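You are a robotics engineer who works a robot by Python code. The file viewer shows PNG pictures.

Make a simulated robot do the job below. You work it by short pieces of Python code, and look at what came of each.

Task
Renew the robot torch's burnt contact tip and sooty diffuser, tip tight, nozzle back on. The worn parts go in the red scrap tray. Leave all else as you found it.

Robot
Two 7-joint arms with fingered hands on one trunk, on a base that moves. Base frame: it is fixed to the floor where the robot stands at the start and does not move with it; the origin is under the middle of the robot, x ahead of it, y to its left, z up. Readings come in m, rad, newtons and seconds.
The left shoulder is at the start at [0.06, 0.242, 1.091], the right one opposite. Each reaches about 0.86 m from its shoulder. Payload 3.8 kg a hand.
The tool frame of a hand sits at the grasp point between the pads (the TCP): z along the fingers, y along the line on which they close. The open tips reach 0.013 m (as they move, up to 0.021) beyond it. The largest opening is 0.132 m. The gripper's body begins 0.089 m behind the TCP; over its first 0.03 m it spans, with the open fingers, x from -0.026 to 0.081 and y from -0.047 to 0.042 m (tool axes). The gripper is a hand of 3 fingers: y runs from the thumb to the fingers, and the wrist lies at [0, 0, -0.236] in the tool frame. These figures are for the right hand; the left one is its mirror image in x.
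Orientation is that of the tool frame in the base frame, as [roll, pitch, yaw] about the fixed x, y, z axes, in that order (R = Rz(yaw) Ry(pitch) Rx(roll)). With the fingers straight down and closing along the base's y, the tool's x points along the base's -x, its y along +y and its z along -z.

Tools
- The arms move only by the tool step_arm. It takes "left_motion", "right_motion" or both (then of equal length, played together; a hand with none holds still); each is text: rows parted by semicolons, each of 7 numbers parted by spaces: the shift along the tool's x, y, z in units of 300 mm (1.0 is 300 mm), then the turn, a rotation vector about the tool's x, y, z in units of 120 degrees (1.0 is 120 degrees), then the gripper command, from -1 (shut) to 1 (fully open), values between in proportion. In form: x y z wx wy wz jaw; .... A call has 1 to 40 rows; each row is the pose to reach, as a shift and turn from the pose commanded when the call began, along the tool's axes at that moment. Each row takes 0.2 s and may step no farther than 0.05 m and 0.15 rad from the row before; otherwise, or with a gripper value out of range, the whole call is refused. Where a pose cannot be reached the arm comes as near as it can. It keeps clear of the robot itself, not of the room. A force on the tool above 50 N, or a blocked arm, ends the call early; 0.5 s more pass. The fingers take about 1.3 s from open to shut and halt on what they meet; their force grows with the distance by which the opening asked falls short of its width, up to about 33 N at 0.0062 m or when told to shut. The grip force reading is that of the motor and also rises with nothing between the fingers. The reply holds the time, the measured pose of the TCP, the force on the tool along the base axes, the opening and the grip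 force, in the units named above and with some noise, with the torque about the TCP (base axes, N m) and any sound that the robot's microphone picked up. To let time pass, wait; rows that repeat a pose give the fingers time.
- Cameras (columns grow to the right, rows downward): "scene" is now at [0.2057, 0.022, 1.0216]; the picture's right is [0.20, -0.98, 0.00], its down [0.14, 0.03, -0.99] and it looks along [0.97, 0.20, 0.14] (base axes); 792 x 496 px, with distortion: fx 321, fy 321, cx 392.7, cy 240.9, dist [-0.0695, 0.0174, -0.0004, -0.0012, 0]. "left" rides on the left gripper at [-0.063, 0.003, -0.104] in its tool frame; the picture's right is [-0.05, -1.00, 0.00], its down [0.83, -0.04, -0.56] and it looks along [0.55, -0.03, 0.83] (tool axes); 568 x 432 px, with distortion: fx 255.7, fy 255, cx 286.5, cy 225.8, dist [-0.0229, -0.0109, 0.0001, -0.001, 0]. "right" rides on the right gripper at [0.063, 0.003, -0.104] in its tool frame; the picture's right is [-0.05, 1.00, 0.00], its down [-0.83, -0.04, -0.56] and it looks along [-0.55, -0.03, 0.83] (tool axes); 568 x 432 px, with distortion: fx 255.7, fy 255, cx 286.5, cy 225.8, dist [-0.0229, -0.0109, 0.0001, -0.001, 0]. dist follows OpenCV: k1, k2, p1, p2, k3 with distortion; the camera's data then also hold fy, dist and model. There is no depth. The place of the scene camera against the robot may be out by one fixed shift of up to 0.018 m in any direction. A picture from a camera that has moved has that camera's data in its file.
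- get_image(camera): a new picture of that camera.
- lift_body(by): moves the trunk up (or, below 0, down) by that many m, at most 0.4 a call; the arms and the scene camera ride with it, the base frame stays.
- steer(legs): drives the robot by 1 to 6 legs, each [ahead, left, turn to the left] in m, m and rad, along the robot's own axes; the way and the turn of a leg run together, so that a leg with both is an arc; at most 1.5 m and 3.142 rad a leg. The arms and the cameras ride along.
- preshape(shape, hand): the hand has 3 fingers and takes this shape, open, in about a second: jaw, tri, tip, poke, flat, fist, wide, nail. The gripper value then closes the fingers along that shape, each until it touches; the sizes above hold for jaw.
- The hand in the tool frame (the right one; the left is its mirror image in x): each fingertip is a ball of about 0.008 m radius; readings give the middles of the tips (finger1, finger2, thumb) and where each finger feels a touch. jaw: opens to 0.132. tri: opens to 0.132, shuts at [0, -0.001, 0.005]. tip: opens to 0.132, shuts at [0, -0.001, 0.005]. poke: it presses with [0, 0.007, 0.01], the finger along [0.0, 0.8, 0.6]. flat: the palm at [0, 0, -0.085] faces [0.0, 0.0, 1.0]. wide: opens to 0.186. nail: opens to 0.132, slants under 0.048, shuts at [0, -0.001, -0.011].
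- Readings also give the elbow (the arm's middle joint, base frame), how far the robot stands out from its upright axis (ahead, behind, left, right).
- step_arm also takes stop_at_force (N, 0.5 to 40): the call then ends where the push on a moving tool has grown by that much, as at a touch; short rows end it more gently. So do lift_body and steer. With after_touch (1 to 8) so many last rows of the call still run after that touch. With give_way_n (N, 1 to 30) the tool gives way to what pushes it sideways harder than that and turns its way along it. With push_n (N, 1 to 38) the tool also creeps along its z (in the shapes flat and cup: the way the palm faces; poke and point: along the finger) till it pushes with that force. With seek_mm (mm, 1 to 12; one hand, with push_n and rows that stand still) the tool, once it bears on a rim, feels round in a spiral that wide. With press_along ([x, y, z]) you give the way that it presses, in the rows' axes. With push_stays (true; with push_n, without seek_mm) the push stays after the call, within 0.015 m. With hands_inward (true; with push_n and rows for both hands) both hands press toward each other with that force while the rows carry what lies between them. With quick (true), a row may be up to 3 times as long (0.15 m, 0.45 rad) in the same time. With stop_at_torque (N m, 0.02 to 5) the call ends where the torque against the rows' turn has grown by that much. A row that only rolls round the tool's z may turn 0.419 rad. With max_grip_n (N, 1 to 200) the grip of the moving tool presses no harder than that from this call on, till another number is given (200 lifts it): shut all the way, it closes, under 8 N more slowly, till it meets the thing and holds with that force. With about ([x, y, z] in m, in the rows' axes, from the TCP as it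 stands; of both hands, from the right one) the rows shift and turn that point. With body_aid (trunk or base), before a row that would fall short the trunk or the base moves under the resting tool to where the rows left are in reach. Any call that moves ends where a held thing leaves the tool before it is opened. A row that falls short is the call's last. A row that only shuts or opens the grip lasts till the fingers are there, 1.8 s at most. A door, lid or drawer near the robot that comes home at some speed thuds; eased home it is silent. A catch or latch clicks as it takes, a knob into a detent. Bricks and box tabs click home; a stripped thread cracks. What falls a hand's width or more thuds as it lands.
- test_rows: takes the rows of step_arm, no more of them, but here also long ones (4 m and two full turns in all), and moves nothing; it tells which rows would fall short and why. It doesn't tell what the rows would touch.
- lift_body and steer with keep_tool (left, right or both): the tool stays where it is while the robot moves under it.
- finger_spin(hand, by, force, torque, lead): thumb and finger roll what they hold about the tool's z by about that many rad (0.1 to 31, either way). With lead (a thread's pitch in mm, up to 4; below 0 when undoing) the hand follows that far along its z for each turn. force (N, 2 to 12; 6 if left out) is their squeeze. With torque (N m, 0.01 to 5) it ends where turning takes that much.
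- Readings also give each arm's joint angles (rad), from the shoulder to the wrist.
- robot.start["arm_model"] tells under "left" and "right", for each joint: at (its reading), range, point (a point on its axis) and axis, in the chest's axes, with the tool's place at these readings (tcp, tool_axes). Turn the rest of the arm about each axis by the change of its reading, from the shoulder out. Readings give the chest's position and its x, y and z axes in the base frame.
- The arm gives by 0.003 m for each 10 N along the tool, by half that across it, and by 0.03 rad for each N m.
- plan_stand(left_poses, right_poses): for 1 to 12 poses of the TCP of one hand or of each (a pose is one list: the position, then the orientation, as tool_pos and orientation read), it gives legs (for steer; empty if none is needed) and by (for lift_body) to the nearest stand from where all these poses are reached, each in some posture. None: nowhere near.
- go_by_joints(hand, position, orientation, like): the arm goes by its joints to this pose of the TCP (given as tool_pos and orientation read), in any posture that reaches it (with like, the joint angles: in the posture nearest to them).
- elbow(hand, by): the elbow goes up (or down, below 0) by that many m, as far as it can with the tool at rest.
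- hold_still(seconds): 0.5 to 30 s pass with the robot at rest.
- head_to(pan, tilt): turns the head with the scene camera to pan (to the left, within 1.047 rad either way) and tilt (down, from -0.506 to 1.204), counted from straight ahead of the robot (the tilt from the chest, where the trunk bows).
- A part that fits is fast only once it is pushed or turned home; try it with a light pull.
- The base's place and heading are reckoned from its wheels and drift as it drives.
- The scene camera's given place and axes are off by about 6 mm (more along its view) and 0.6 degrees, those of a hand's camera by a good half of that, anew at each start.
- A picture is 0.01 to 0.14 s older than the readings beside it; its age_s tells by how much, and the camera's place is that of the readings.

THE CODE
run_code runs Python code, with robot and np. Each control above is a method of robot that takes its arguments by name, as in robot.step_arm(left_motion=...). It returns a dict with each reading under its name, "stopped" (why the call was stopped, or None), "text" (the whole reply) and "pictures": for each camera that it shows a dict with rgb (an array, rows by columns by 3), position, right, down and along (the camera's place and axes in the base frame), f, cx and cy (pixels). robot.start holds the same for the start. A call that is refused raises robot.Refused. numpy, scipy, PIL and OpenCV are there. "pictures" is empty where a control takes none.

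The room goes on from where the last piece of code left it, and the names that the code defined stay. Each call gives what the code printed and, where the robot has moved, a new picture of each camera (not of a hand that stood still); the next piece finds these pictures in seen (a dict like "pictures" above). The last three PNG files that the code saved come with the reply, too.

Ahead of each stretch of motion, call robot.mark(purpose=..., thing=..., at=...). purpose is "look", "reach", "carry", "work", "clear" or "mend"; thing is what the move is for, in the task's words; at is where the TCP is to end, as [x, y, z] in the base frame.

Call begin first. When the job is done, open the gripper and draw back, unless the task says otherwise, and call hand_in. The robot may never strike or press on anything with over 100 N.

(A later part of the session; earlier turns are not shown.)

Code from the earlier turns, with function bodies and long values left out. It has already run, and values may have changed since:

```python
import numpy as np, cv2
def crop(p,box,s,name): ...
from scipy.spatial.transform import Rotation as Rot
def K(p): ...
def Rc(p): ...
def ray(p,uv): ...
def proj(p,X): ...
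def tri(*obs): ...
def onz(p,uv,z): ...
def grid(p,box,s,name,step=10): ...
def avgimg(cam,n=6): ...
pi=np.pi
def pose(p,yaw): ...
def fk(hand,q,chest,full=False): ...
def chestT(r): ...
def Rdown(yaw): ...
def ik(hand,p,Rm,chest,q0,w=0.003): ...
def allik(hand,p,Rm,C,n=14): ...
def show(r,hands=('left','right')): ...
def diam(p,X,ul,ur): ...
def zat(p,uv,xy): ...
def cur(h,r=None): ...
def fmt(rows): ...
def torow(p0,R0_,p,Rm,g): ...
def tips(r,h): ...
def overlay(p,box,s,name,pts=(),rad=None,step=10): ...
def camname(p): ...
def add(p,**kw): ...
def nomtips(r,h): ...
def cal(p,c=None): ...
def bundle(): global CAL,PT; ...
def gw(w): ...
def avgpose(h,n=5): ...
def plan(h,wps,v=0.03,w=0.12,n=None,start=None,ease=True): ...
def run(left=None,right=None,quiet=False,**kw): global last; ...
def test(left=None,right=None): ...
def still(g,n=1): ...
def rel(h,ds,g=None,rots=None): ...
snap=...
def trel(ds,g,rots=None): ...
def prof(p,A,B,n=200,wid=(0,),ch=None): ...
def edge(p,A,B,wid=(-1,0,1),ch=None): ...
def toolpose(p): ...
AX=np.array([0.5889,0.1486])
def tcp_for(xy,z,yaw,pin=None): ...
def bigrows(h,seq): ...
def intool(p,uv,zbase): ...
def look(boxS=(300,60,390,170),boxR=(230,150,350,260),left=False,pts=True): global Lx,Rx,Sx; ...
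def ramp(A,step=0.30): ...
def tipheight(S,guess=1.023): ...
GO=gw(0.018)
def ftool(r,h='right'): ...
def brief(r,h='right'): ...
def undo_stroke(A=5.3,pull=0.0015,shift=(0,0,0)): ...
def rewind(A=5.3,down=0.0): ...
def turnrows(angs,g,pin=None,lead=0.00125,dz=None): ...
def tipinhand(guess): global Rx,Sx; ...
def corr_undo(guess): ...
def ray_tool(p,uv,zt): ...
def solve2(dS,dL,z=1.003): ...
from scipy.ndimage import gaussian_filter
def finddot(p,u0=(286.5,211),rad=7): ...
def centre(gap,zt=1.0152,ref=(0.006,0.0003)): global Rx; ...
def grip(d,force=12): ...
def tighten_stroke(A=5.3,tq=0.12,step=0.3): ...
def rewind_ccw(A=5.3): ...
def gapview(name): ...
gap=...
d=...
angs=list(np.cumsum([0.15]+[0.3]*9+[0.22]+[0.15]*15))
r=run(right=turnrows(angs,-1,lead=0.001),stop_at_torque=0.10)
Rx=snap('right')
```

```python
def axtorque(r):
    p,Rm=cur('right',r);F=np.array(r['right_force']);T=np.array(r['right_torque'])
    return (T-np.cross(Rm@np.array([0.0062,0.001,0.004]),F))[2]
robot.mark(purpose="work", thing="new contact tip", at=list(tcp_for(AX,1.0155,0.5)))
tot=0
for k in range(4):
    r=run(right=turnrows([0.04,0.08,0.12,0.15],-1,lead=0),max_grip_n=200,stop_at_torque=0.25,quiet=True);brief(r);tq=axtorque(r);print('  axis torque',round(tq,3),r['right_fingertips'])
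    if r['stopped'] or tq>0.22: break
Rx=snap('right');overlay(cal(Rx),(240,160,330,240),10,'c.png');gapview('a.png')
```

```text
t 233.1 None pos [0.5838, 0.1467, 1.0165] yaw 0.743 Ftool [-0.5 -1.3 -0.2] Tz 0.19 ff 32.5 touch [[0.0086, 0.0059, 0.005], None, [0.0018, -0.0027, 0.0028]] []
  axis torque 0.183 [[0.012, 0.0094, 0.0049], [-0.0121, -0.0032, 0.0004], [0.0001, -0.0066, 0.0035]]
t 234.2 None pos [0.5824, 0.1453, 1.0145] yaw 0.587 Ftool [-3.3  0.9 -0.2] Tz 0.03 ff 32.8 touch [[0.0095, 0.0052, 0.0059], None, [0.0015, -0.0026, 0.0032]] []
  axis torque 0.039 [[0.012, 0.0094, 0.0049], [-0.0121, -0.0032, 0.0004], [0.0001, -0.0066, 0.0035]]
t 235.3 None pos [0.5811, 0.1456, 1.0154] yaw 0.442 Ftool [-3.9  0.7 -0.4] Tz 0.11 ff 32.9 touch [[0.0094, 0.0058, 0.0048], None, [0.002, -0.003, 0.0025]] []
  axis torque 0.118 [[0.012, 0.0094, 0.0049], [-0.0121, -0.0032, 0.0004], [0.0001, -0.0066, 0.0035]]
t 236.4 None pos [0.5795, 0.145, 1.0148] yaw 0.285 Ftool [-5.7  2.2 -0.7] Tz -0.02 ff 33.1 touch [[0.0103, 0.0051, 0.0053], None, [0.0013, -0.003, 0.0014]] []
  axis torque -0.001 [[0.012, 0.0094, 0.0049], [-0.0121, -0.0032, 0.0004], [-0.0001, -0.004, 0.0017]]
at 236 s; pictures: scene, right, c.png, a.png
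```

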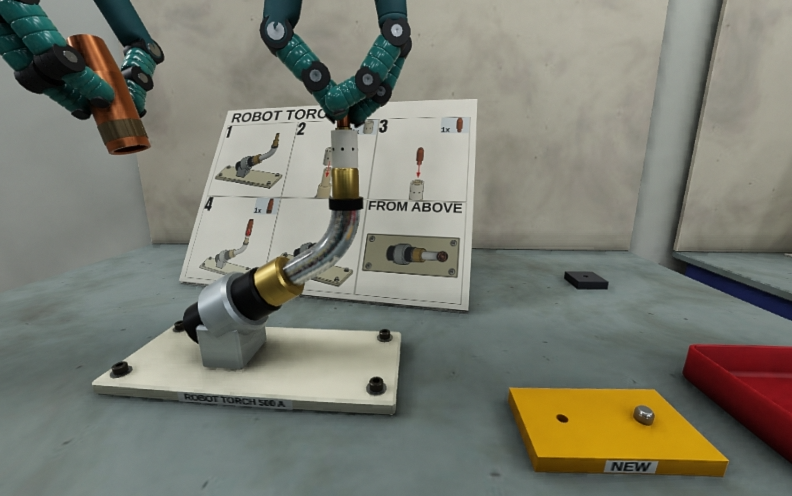

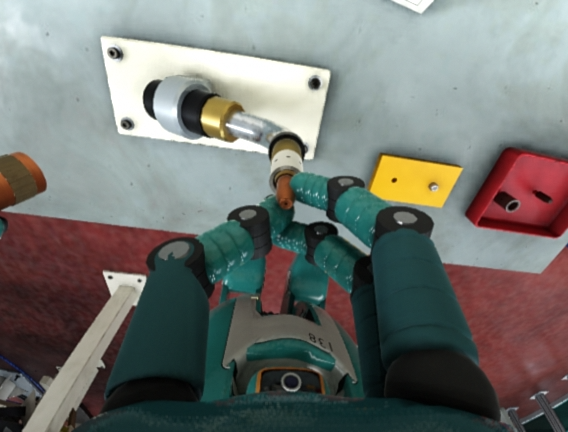

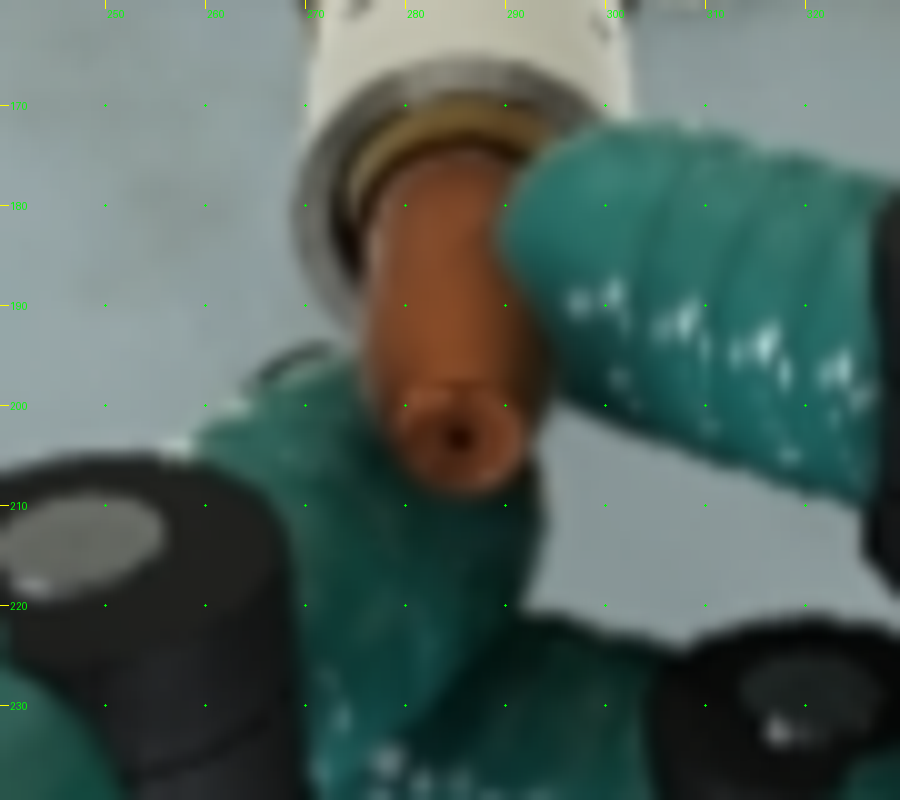

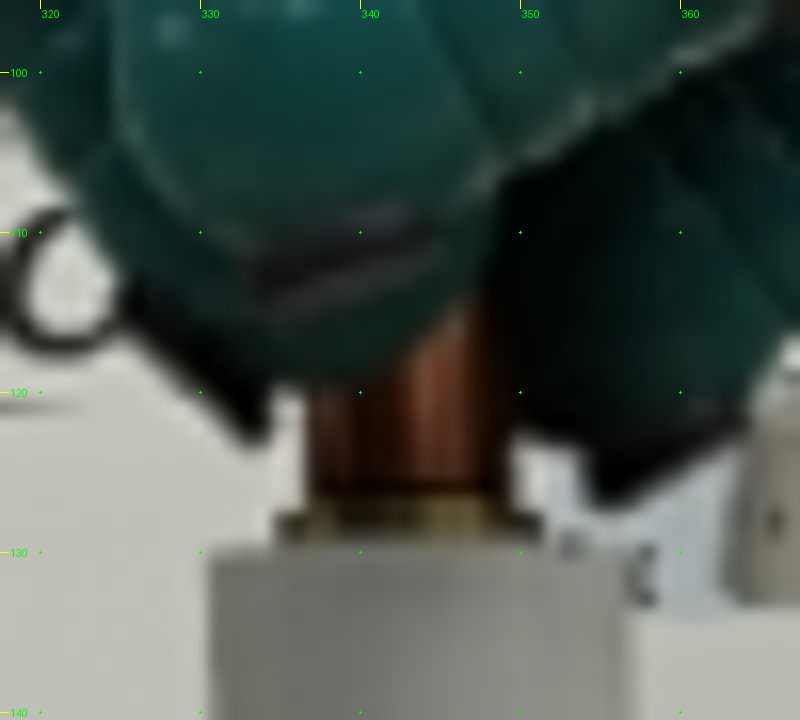

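```python
robot.mark(purpose="work", thing="new contact tip", at=list(tcp_for(AX,1.0145,1.3)))
r=run(right=still(GO),quiet=True);brief(r)
S=snap('scene');print('tip height',tipheight(S),'(old one as found: 0.0505)');grid(S,(315,85,375,145),14,'a.png')
r=run(right=turnrows(ramp(-1.0),GO,lead=0),quiet=True);brief(r)
d=centre(0.0,zt=1.0145,ref=(0.0046,0.0003))
overlay(cal(Rx),(240,160,330,240),10,'b.png')
```

```text
t 238.6 None pos [0.5793, 0.1448, 1.0147] yaw 0.284 Ftool [-0.2  1.5  0.2] Tz -0.01 ff 0.0 touch None []
tip height 0.05020000000000002 (old one as found: 0.0505)
t 239.9 None pos [0.5861, 0.1423, 1.0162] yaw 1.291 Ftool [ 0.3 -0.6 -0.4] Tz -0.01 ff 0.0 touch None []
dot [286.6 207.5] exp [286.8 209.1] in tool [ 6.6  0.6 -6.3] corr [2.  0.3 0.8]
at 240 s; pictures: scene, right, a.png, b.png
```

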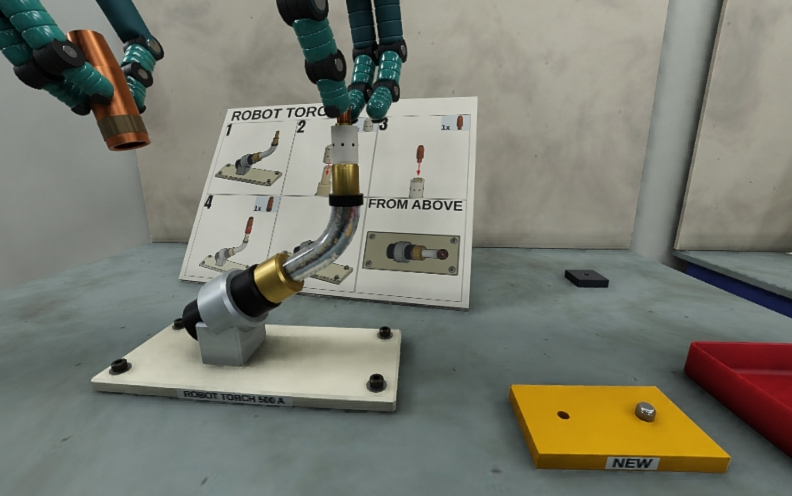

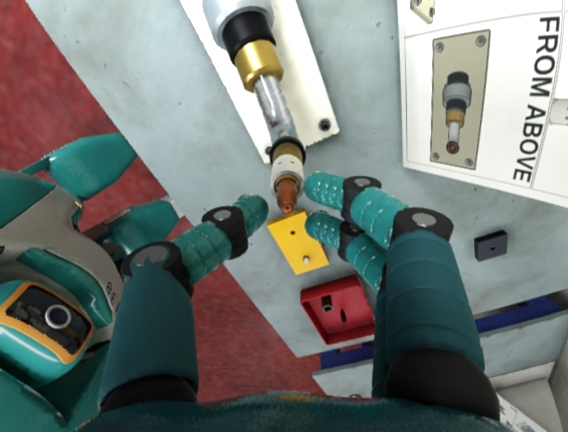

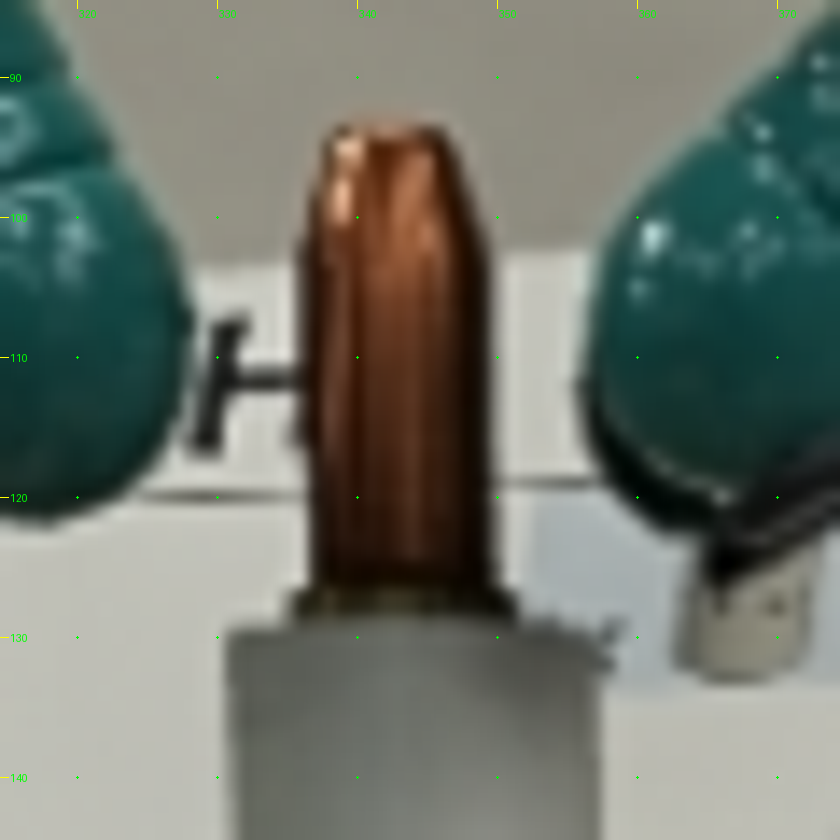

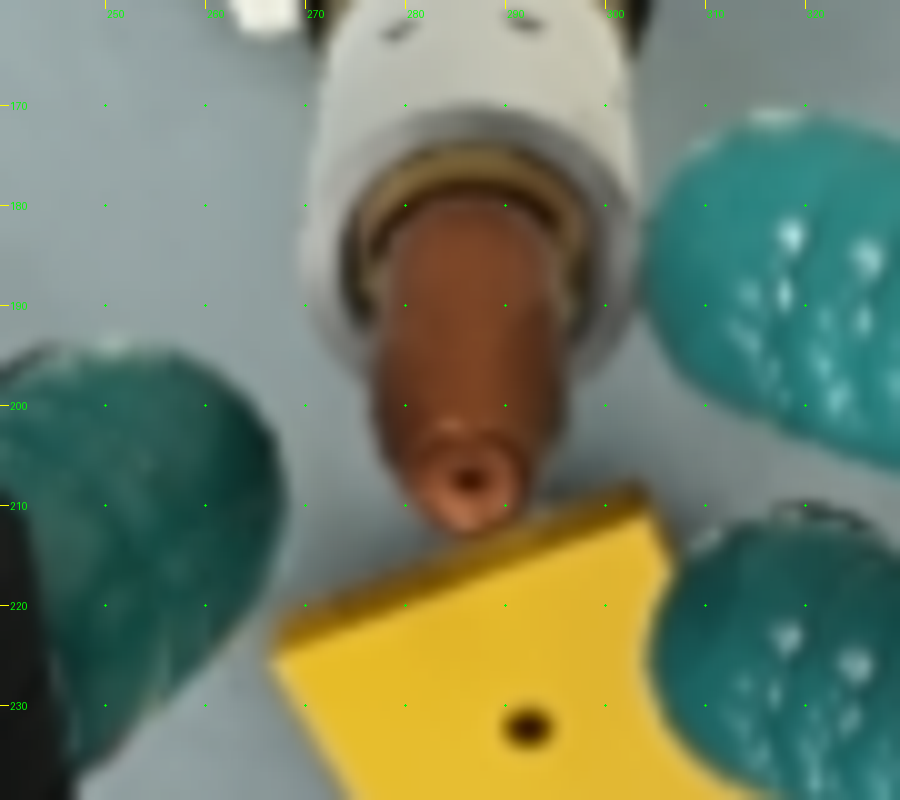

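```python
robot.mark(purpose="work", thing="new contact tip", at=list(tcp_for(AX,1.0145,0.8)))
r=grip(d,force=200);print(r['right_fingertips'],axtorque(r))
r=run(right=turnrows(list(np.arange(1,9)*0.07),-1,pin=(0.0048,0.0005,0),lead=0),stop_at_torque=0.28);print(axtorque(r),r['right_fingertips'])
Rx=snap('right');overlay(cal(Rx),(240,160,330,240),10,'b.png')
```

```text
t 242.0 None pos [0.5874, 0.1447, 1.0149] yaw 1.286 Ftool [ 0.8 -1.8  0.1] Tz -0.04 ff 23.2 touch [[0.0077, 0.0039, 0.005], None, [-0.0006, -0.0041, 0.0018]] []
[[0.0121, 0.0069, 0.0054], [-0.0113, -0.0053, -0.0002], [-0.0003, -0.0093, 0.002]] -0.05203578298852685
t 244.0 stopped: None
right pos [0.5854, 0.1481, 1.015] ori [-3.136, -0.005, 0.729] F [1.6, 5.5, -0.4] T [-0.04, -0.12, 0.04] w 0.0017 ff 33.1 q [2.491, 0.562, -1.59, 1.485, 2.114, -1.445, 2.222]
  > left_touch: [[-0.0073, 0.009, 0.0051], [0.0087, 0.0116, 0.0052], [-0.0003, -0.0111, 0.0031]]
  > right_touch: [[0.007, 0.0041, 0.0069], -, [-0.0008, -0.0042, 0.0007]]
  > right joints allow a turn about the tool's z of: [1.222, -5.236]
chest [0.1775, 0.0694, 1.0968] base [0.1413, 0.0693, 0.001]
0.01636590371946492 [[0.0123, 0.0055, 0.005], [-0.0119, -0.005, -0.0001], [-0.0002, -0.008, 0.0023]]
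at 244 s; pictures: scene, right, b.png
```

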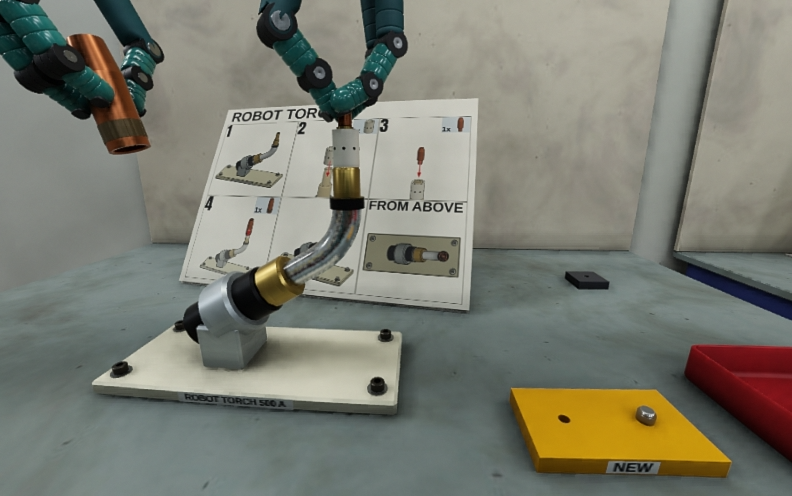

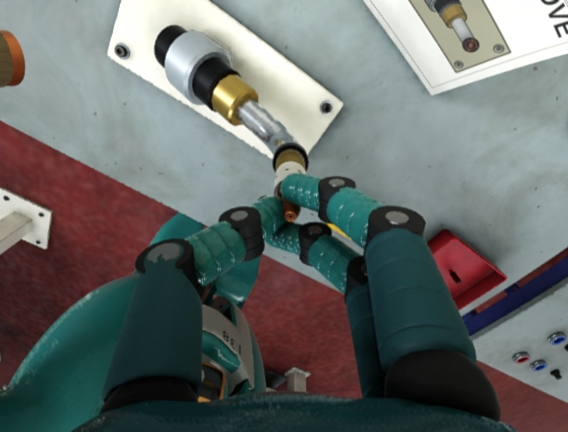

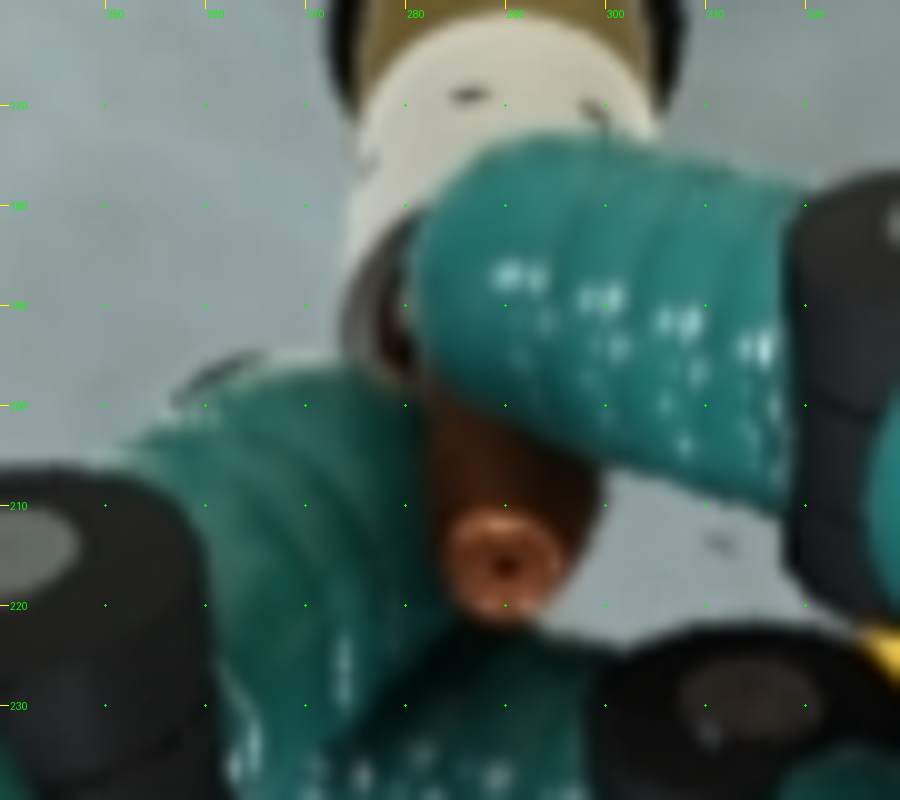

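```python
robot.mark(purpose="work", thing="new contact tip", at=list(tcp_for(AX,1.0145,0.5)))
rows=turnrows(list(np.arange(1,7)*0.06),-1,pin=(0.0042,0.0005,0),lead=0)
for i,row in enumerate(rows): row[0]-=0.001/0.3*min(1,(i+1)/3)
r=run(right=rows,stop_at_torque=0.16);print(axtorque(r),r['right_fingertips'])
```

```text
t 245.5 stopped: None
right pos [0.5849, 0.1521, 1.0138] ori [-3.13, 0.002, 0.368] F [6.0, 8.7, -0.2] T [0.02, 0.07, 0.0] w 0.0006 ff 32.9 q [2.517, 0.557, -1.628, 1.48, 2.149, -1.415, 2.564]
  > left_touch: [[-0.0082, 0.0091, 0.0053], [0.009, 0.0114, 0.0055], [-0.0001, -0.0109, 0.0028]]
  > right_touch: [[0.0069, 0.0037, -0.0022], -, [-0.0021, -0.0022, 0.0008]]
  > right joints allow a turn about the tool's z of: [0.873, -5.585]
chest [0.1791, 0.0698, 1.0977] base [0.1414, 0.0692, 0.001]
-0.04522087658392612 [[0.0119, -0.0028, 0.0014], [-0.0116, -0.0049, 0.0012], [0.0002, -0.0069, 0.0018]]
at 245 s; pictures: scene, right
```

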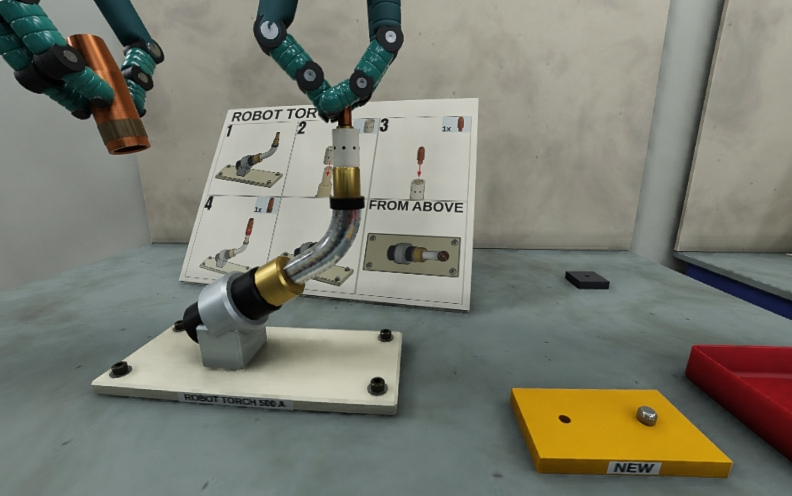

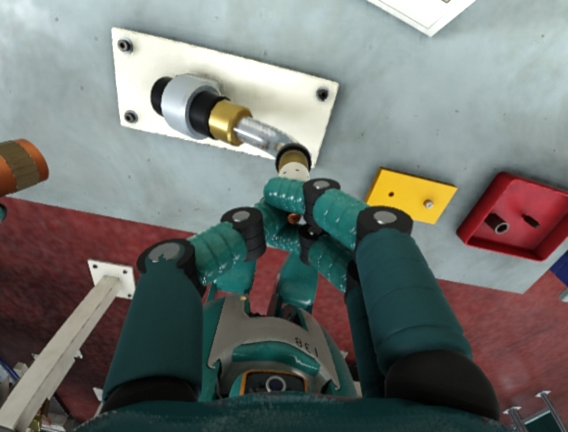

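```python
robot.mark(purpose="mend", thing="new contact tip", at=list(tcp_for(AX,1.0145,1.3)))
r=run(right=still(gw(0.02))+turnrows(ramp(-0.95),gw(0.02),pin=(0.0045,0.0005,0),lead=0),quiet=True);brief(r)
d=centre(0.0,zt=1.0142,ref=(0.0060,0.0004))
overlay(cal(Rx),(240,160,330,240),10,'a.png')
assert np.linalg.norm(d)<0.005
robot.mark(purpose="work", thing="new contact tip", at=list(tcp_for(AX,1.0145,1.0)))
r=grip(d,force=200);print(r['right_fingertips'],axtorque(r))
r=run(right=turnrows(list(np.arange(1,7)*0.07),-1,pin=(0.006,0.0005,0),lead=0),stop_at_torque=0.16);print(axtorque(r),r['right_fingertips'])
Rx=snap('right');overlay(cal(Rx),(240,160,330,240),10,'b.png')
```

```text
t 248.6 None pos [0.587, 0.143, 1.0144] yaw 1.316 Ftool [-0.5 -0.6 -0.1] Tz 0.01 ff 0.1 touch None []
dot [292.3 215. ] exp [288.3 213. ] in tool [ 2.2  3.  -6. ] corr [-3.8  2.6  1.4]
t 250.7 None pos [0.5877, 0.1383, 1.0115] yaw 1.316 Ftool [-4.8 -2.1  0.2] Tz 0.05 ff 33.4 touch [[0.0115, 0.0029, 0.0035], None, [0.0003, -0.0039, 0.0014]] []
[[0.0115, 0.008, 0.0023], [-0.0124, -0.0042, 0.0009], [-0.0003, -0.0053, 0.001]] 0.041894039455459164
t 252.3 stopped: None
right pos [0.5865, 0.1358, 1.0112] ori [-3.14, 0.003, 0.893] F [-0.7, -7.0, -0.2] T [-0.01, -0.08, -0.01] w 0.0023 ff 32.6 q [2.449, 0.586, -1.545, 1.513, 2.07, -1.48, 2.073]
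  > left_touch: [[-0.008, 0.0092, 0.0053], [0.009, 0.0124, 0.005], [0.0005, -0.0108, 0.002]]
  > right_touch: [[0.0112, -0.0008, 0.0026], -, -]
  > right joints allow a turn about the tool's z of: [1.396, -5.061]
chest [0.1787, 0.0695, 1.0977] base [0.1413, 0.0692, 0.001]
0.019642365576869672 [[0.012, 0.0043, 0.0028], [-0.0124, -0.0042, 0.0009], [-0.0008, -0.002, -0.0013]]
at 252 s; pictures: scene, right, a.png, b.png
```

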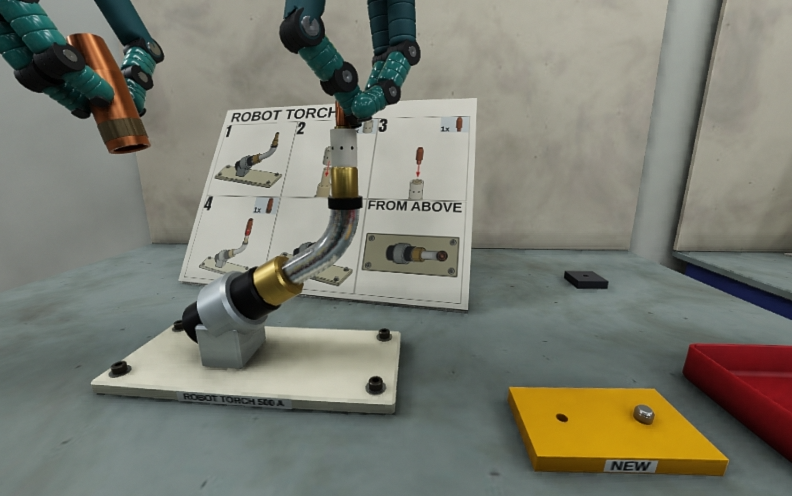

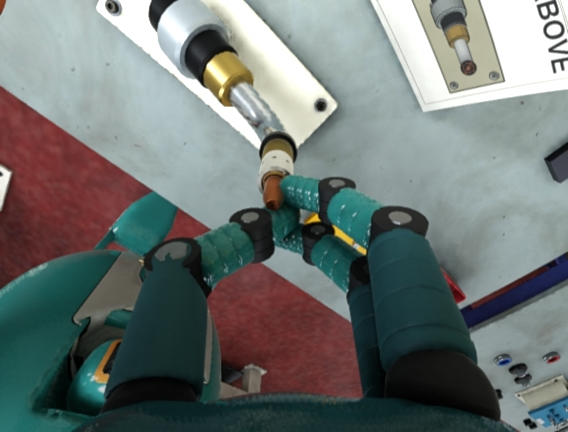

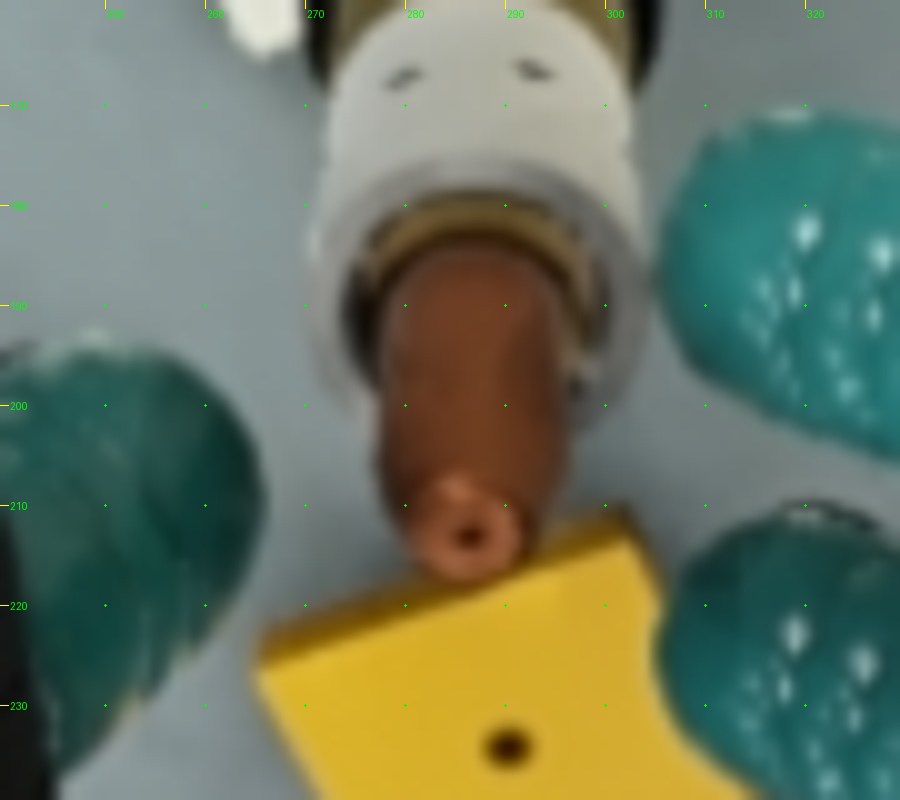

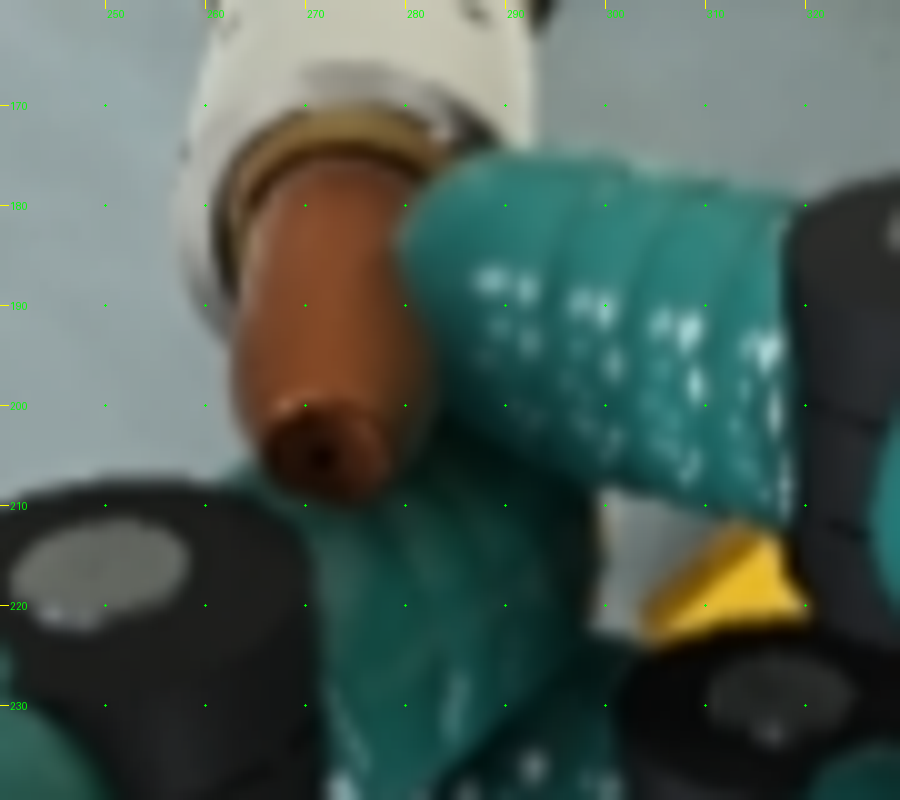

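```python
print(intool(Rx,(271.6,205),1.0216))
robot.mark(purpose="mend", thing="new contact tip", at=list(tcp_for(AX,1.0145,1.3)))
d1=np.array([-0.005,0.002,-0.002])
r=run(right=trel([d1*0.6,d1,d1],[-1,-1,gw(0.022)]),quiet=True);brief(r)
Rx=snap('right');overlay(cal(Rx),(240,160,330,240),10,'a.png');print(toolpose(Rx)[0],proj(cal(Rx),[0.589,0.1486,1.0216]))
S=snap('scene');grid(S,(300,80,390,180),9,'b.png')
```

```text
(array([0.5887, 0.1498, 1.0216]), array([ 0.01074213, -0.00591257, -0.01056925]))
t 253.7 None pos [0.5843, 0.1357, 1.0153] yaw 0.896 Ftool [-0.3  0.1 -0.3] Tz 0.0 ff 0.0 touch None []
[0.5838326  0.13543041 1.01404757] [274.9186142  196.01919923]
at 254 s; pictures: scene, right, a.png, b.png
```

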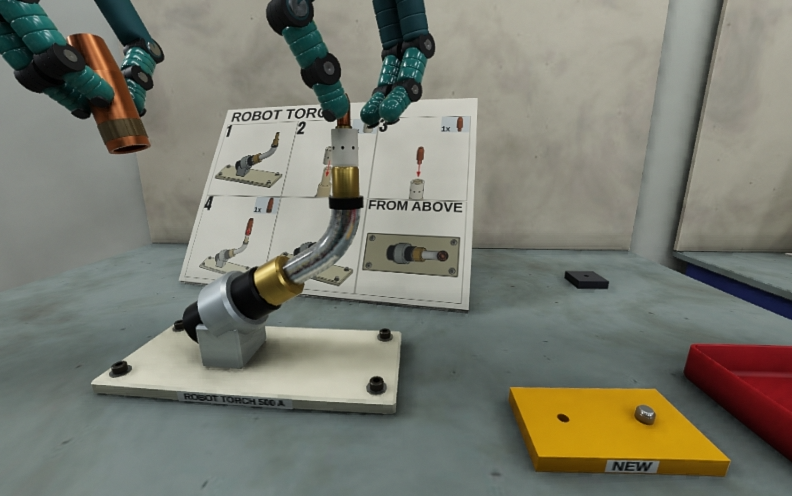

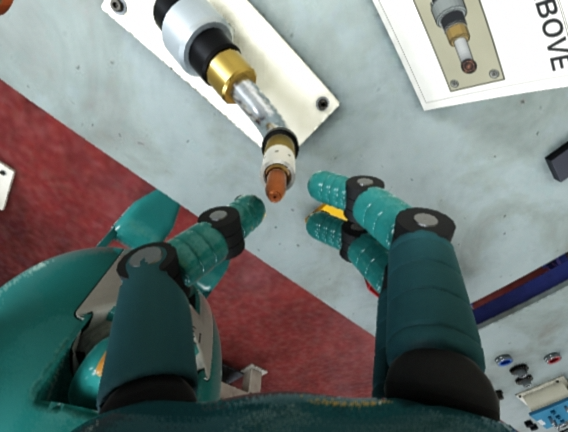

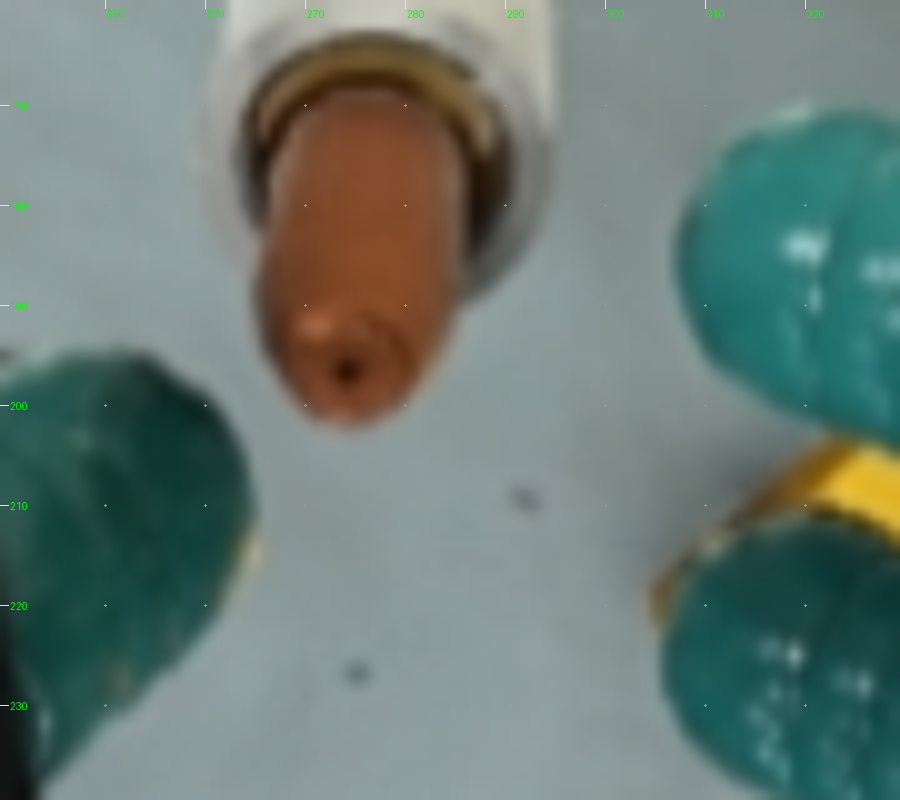

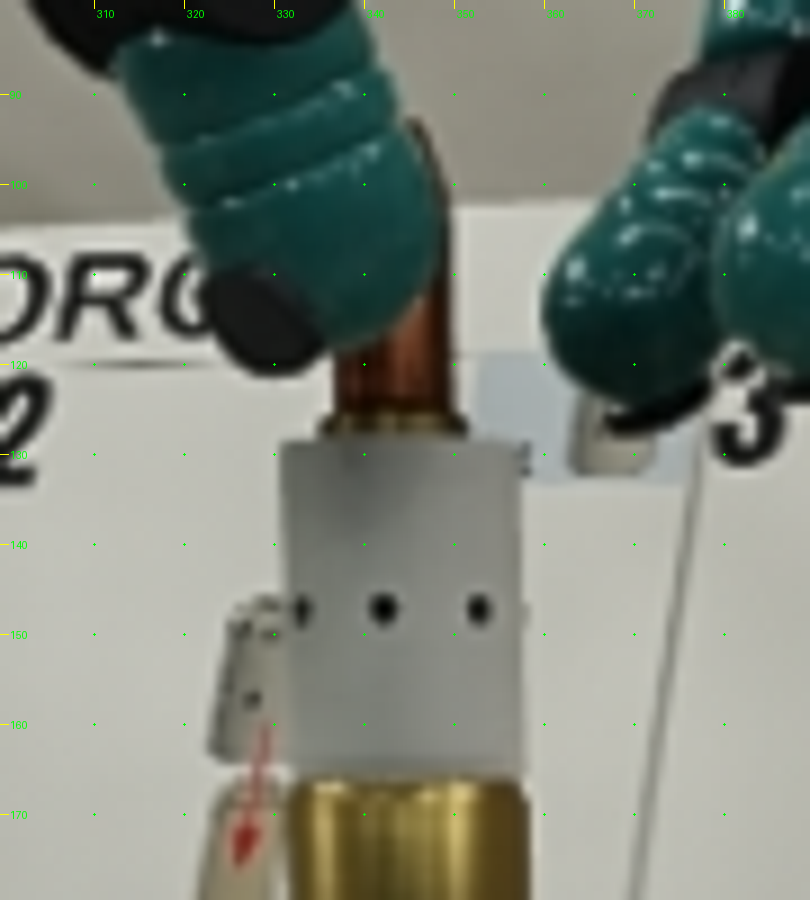

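```python
X,xt=intool(Rx,(274.4,196.5),1.0216);print(X,xt)
pt,Rt=toolpose(Rx)
A=-0.9
rows=[]
for a in ramp(A,0.14):
    t=a/A;Z=Rot.from_rotvec([0,0,a]).as_matrix()
    pin=xt*[1,1,0];want=pin*(1-t)+np.array([0.0060,0.0004,0])*t
    d=pin-Z@want;d[2]=(pt[2]-1.0148)*t
    rows.append(list(d/0.3)+[0,0,a/(2*pi/3),gw(0.022)+(GO-gw(0.022))*t])
robot.mark(purpose="mend", thing="new contact tip", at=list(tcp_for(AX,1.0148,1.8)))
r=run(right=rows,quiet=True);brief(r)
Rx=snap('right');overlay(cal(Rx),(240,160,330,240),10,'a.png');print(toolpose(Rx)[0])
u=finddot(Rx,(286.5,209),4);print(u,intool(Rx,u,1.0216))
```

```text
[0.5887 0.1486 1.0216] [ 0.01334794 -0.00451005 -0.00745543]
t 255.6 None pos [0.5897, 0.1439, 1.0164] yaw 1.796 Ftool [-0.1  0.2 -0.5] Tz -0.02 ff 0.1 touch None []
[0.59086058 0.14483548 1.01516848]
[284.66749607 210.55876319] (array([0.5894, 0.1497, 1.0216]), array([ 0.00510423, -0.00037614, -0.0064004 ]))
at 256 s; pictures: scene, right, a.png
```

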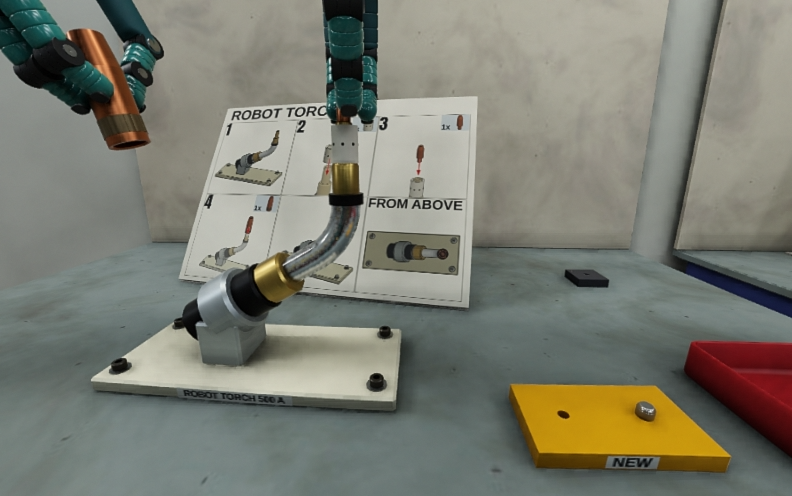

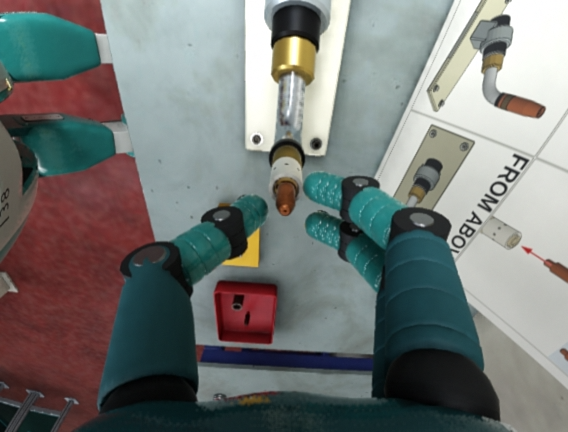

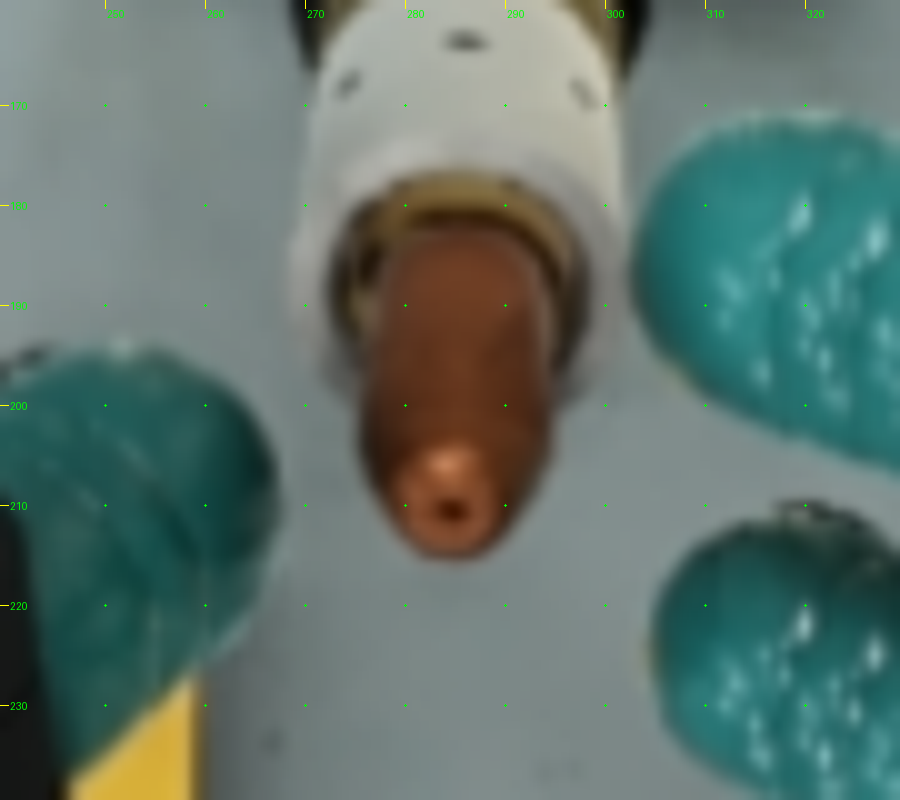

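```python
robot.mark(purpose="work", thing="new contact tip", at=list(tcp_for(AX,1.0145,1.3)))
r=grip(np.array([-0.0005,-0.0009,0.0008]),force=20);print(r['right_fingertips'],axtorque(r));y0=r['right_orientation'][2]
r=run(right=turnrows(list(np.arange(1,11)*0.1),-1,pin=(0.0057,0.0006,0),lead=0),stop_at_torque=0.10);print(axtorque(r),r['right_fingertips'],'turned',y0-r['right_orientation'][2])
Rx=snap('right');overlay(cal(Rx),(240,160,330,240),10,'a.png');print(intool(Rx,finddot(Rx,(286.5,209),5),1.0216))
```

```text
t 257.0 None pos [0.5888, 0.1421, 1.0153] yaw 1.795 Ftool [-0.5 -2.3  0. ] Tz -0.03 ff 19.8 touch [[0.0082, 0.0057, 0.0057], None, [0.0016, -0.003, 0.0027]] []
[[0.0123, 0.0095, 0.0061], [-0.0115, 0.0009, 0.0014], [-0.0004, -0.0082, 0.0032]] -0.043577905580766324
t 258.8 stopped: stopped in row 7 (right hand): the torque grew by the amount asked; the commanded pose is now the measured one
right pos [0.5857, 0.1435, 1.0144] ori [-3.139, -0.006, 1.268] F [-1.0, -0.2, 0.1] T [0.05, -0.02, 0.07] w 0.0001 ff 20.3 q [2.412, 0.574, -1.485, 1.501, 2.028, -1.515, 1.719]
  > left_touch: [[-0.0081, 0.0094, 0.005], [0.0087, 0.0114, 0.0048], [0.0001, -0.0109, 0.0028]]
  > right_touch: [[0.008, 0.0055, 0.0053], -, [0.002, -0.0033, 0.003]]
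  > right joints allow a turn about the tool's z of: [1.745, -4.712]
  > stopped in row 7 (right hand): the torque grew by the amount asked; the commanded pose is now the measured one
chest [0.1778, 0.0685, 1.0984] base [0.1414, 0.0692, 0.001]
0.06491444386140904 [[0.0123, 0.0093, 0.0047], [-0.0125, 0.0001, 0.0009], [-0.0005, -0.007, 0.0038]] turned 0.5269999999999999
(array([0.5908, 0.1499, 1.0216]), array([ 0.00636522,  0.00085604, -0.00759971]))
at 259 s; pictures: scene, right, a.png
```

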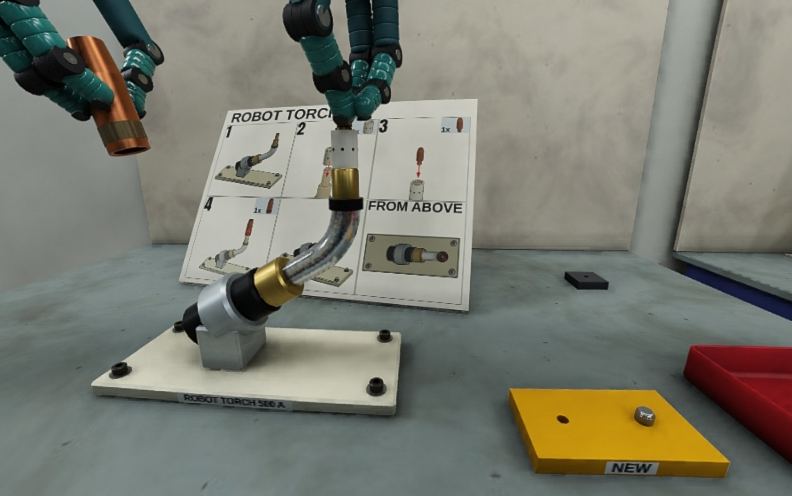

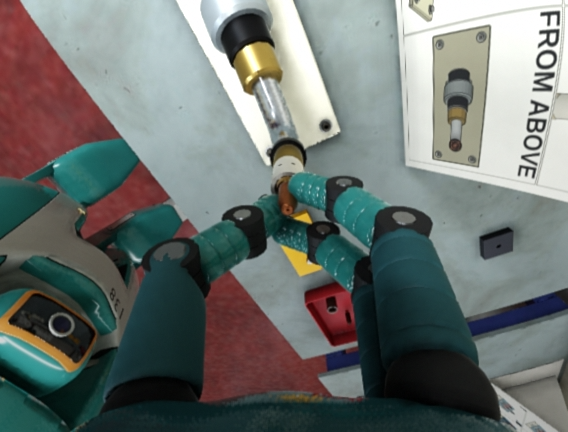

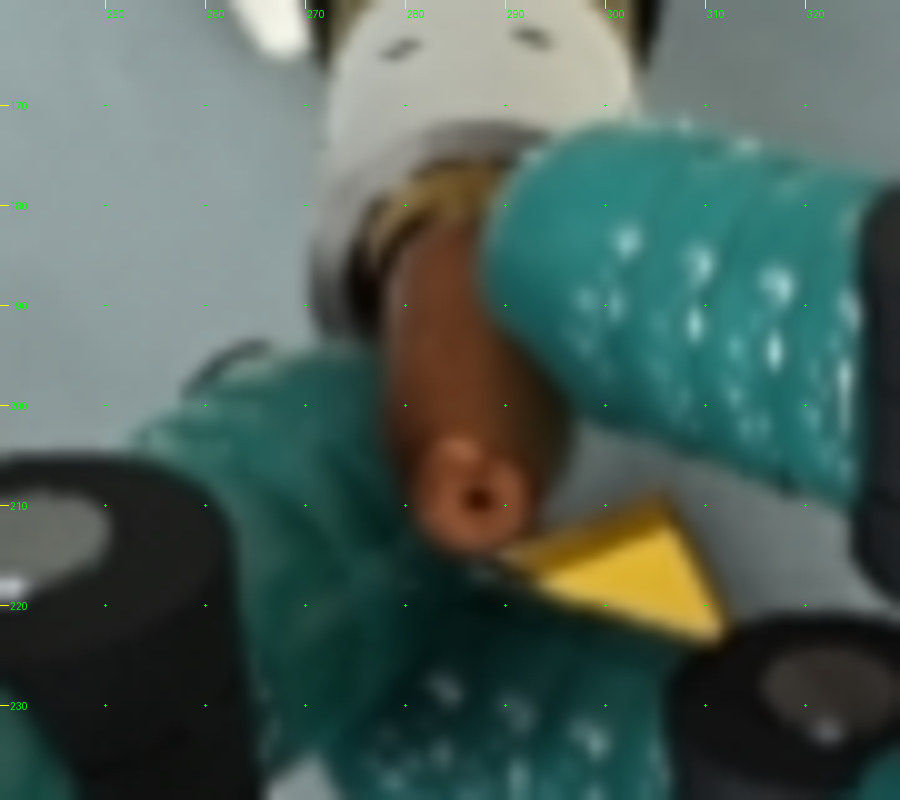

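```python
robot.mark(purpose="work", thing="new contact tip", at=list(tcp_for(AX,1.0145,1.0)))
y0=r['right_orientation'][2]
r=run(right=turnrows([0.04,0.09,0.14,0.19,0.24,0.29],-1,pin=(0.0062,0.0008,0),lead=0),max_grip_n=200,stop_at_torque=0.15);print(axtorque(r),r['right_fingertips'],'turned',y0-r['right_orientation'][2])
Rx=snap('right');overlay(cal(Rx),(240,160,330,240),10,'a.png');print(intool(Rx,finddot(Rx,(286.5,209),5),1.0216))
```

```text
t 260.3 stopped: None
right pos [0.5849, 0.1426, 1.0146] ori [3.141, -0.007, 0.978] F [-4.3, -4.5, -0.1] T [-0.05, -0.06, 0.12] w 0.0 ff 32.7 q [2.433, 0.574, -1.513, 1.51, 2.047, -1.492, 2.007]
  > left_touch: [[-0.0079, 0.0087, 0.0054], [0.0091, 0.0117, 0.0051], [0.0001, -0.0112, 0.0029]]
  > right_touch: [[0.0084, 0.005, 0.005], -, [0.0017, -0.0024, 0.0033]]
  > right joints allow a turn about the tool's z of: [1.396, -5.061]
chest [0.1781, 0.0688, 1.0979] base [0.1413, 0.0692, 0.001]
0.11959571889128065 [[0.0123, 0.0093, 0.0047], [-0.0118, -0.0025, 0.0012], [0.0006, -0.0062, 0.0029]] turned 0.29000000000000004
(array([0.5879, 0.1459, 1.0216]), array([ 0.00380633,  0.00118992, -0.0082347 ]))
at 260 s; pictures: scene, right, a.png
```

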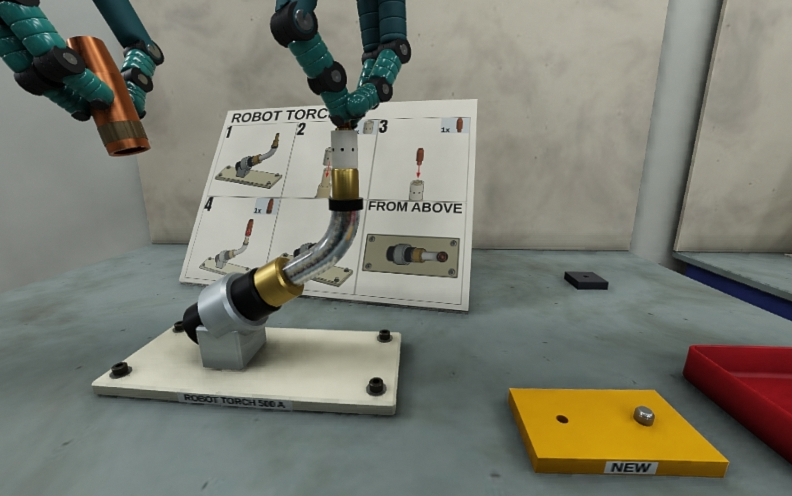

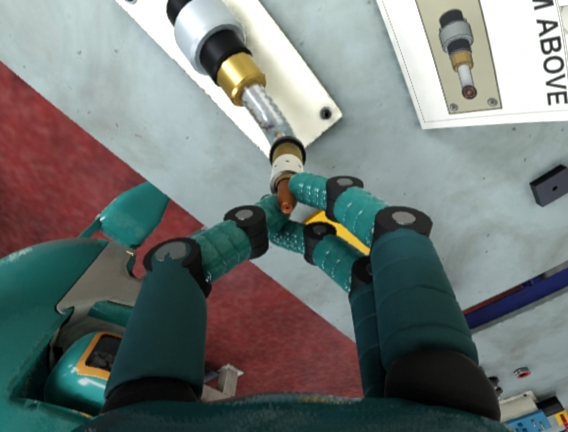

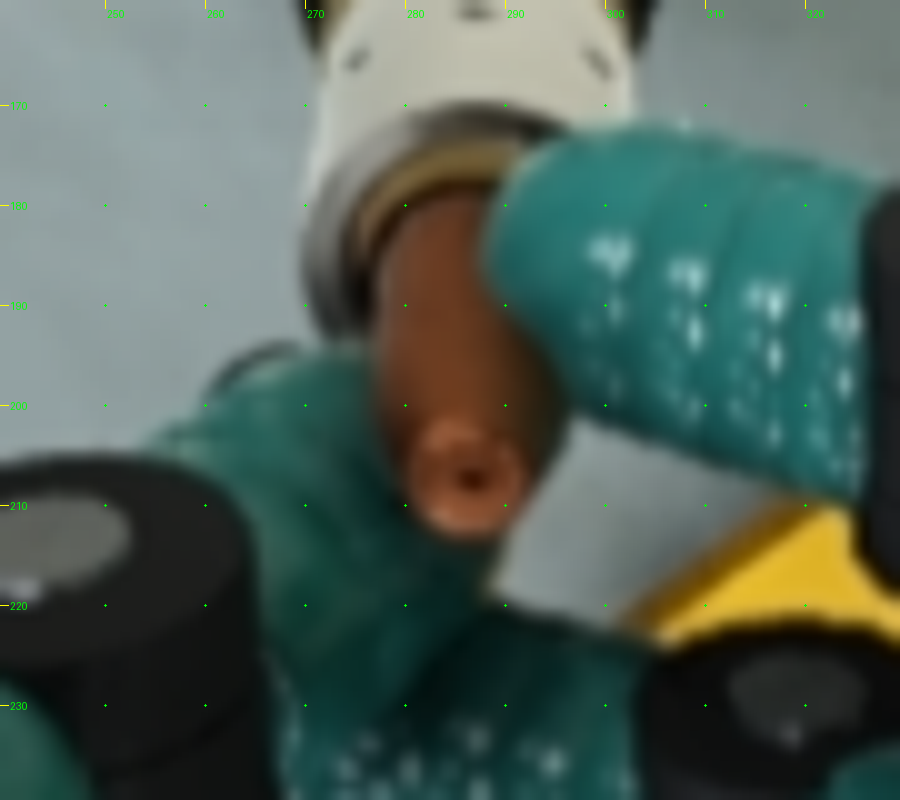

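```python
robot.mark(purpose="work", thing="new contact tip", at=list(tcp_for(AX,1.0145,2.2)))
r=run(right=still(GO)+turnrows(ramp(-1.25),GO,pin=(0.006,0.0006,0),lead=0),quiet=True);brief(r)
Rx=snap('right');overlay(cal(Rx),(240,160,330,240),10,'a.png');print(toolpose(Rx)[0])
def finddot2(p):
    im=p['rgb'].astype(float);m=(im[...,0]-im[...,1]>25)&(im[...,0]>1.45*im[...,1])&(im[...,1]<1.9*im[...,2]+10)
    m[:178]=0;m[228:]=0;m[:,:268]=0;m[:,304:]=0
    ys,xs=np.nonzero(m);yb=ys.max();xc=xs[ys>=yb-4].mean()
    return finddot(p,(xc,yb-4.5),2)
u=finddot2(Rx);print(u,intool(Rx,u,1.0216))
```

```text
t 263.4 None pos [0.5913, 0.1415, 1.0136] yaw 2.222 Ftool [ 0.3 -0.   0.1] Tz 0.05 ff 0.0 touch None []
[0.59054692 0.1444455  1.01268154]
[288.00704586 211.74019895] (array([0.588 , 0.1497, 1.0216]), array([ 0.00580953,  0.00117411, -0.00885956]))
at 263 s; pictures: scene, right, a.png
```

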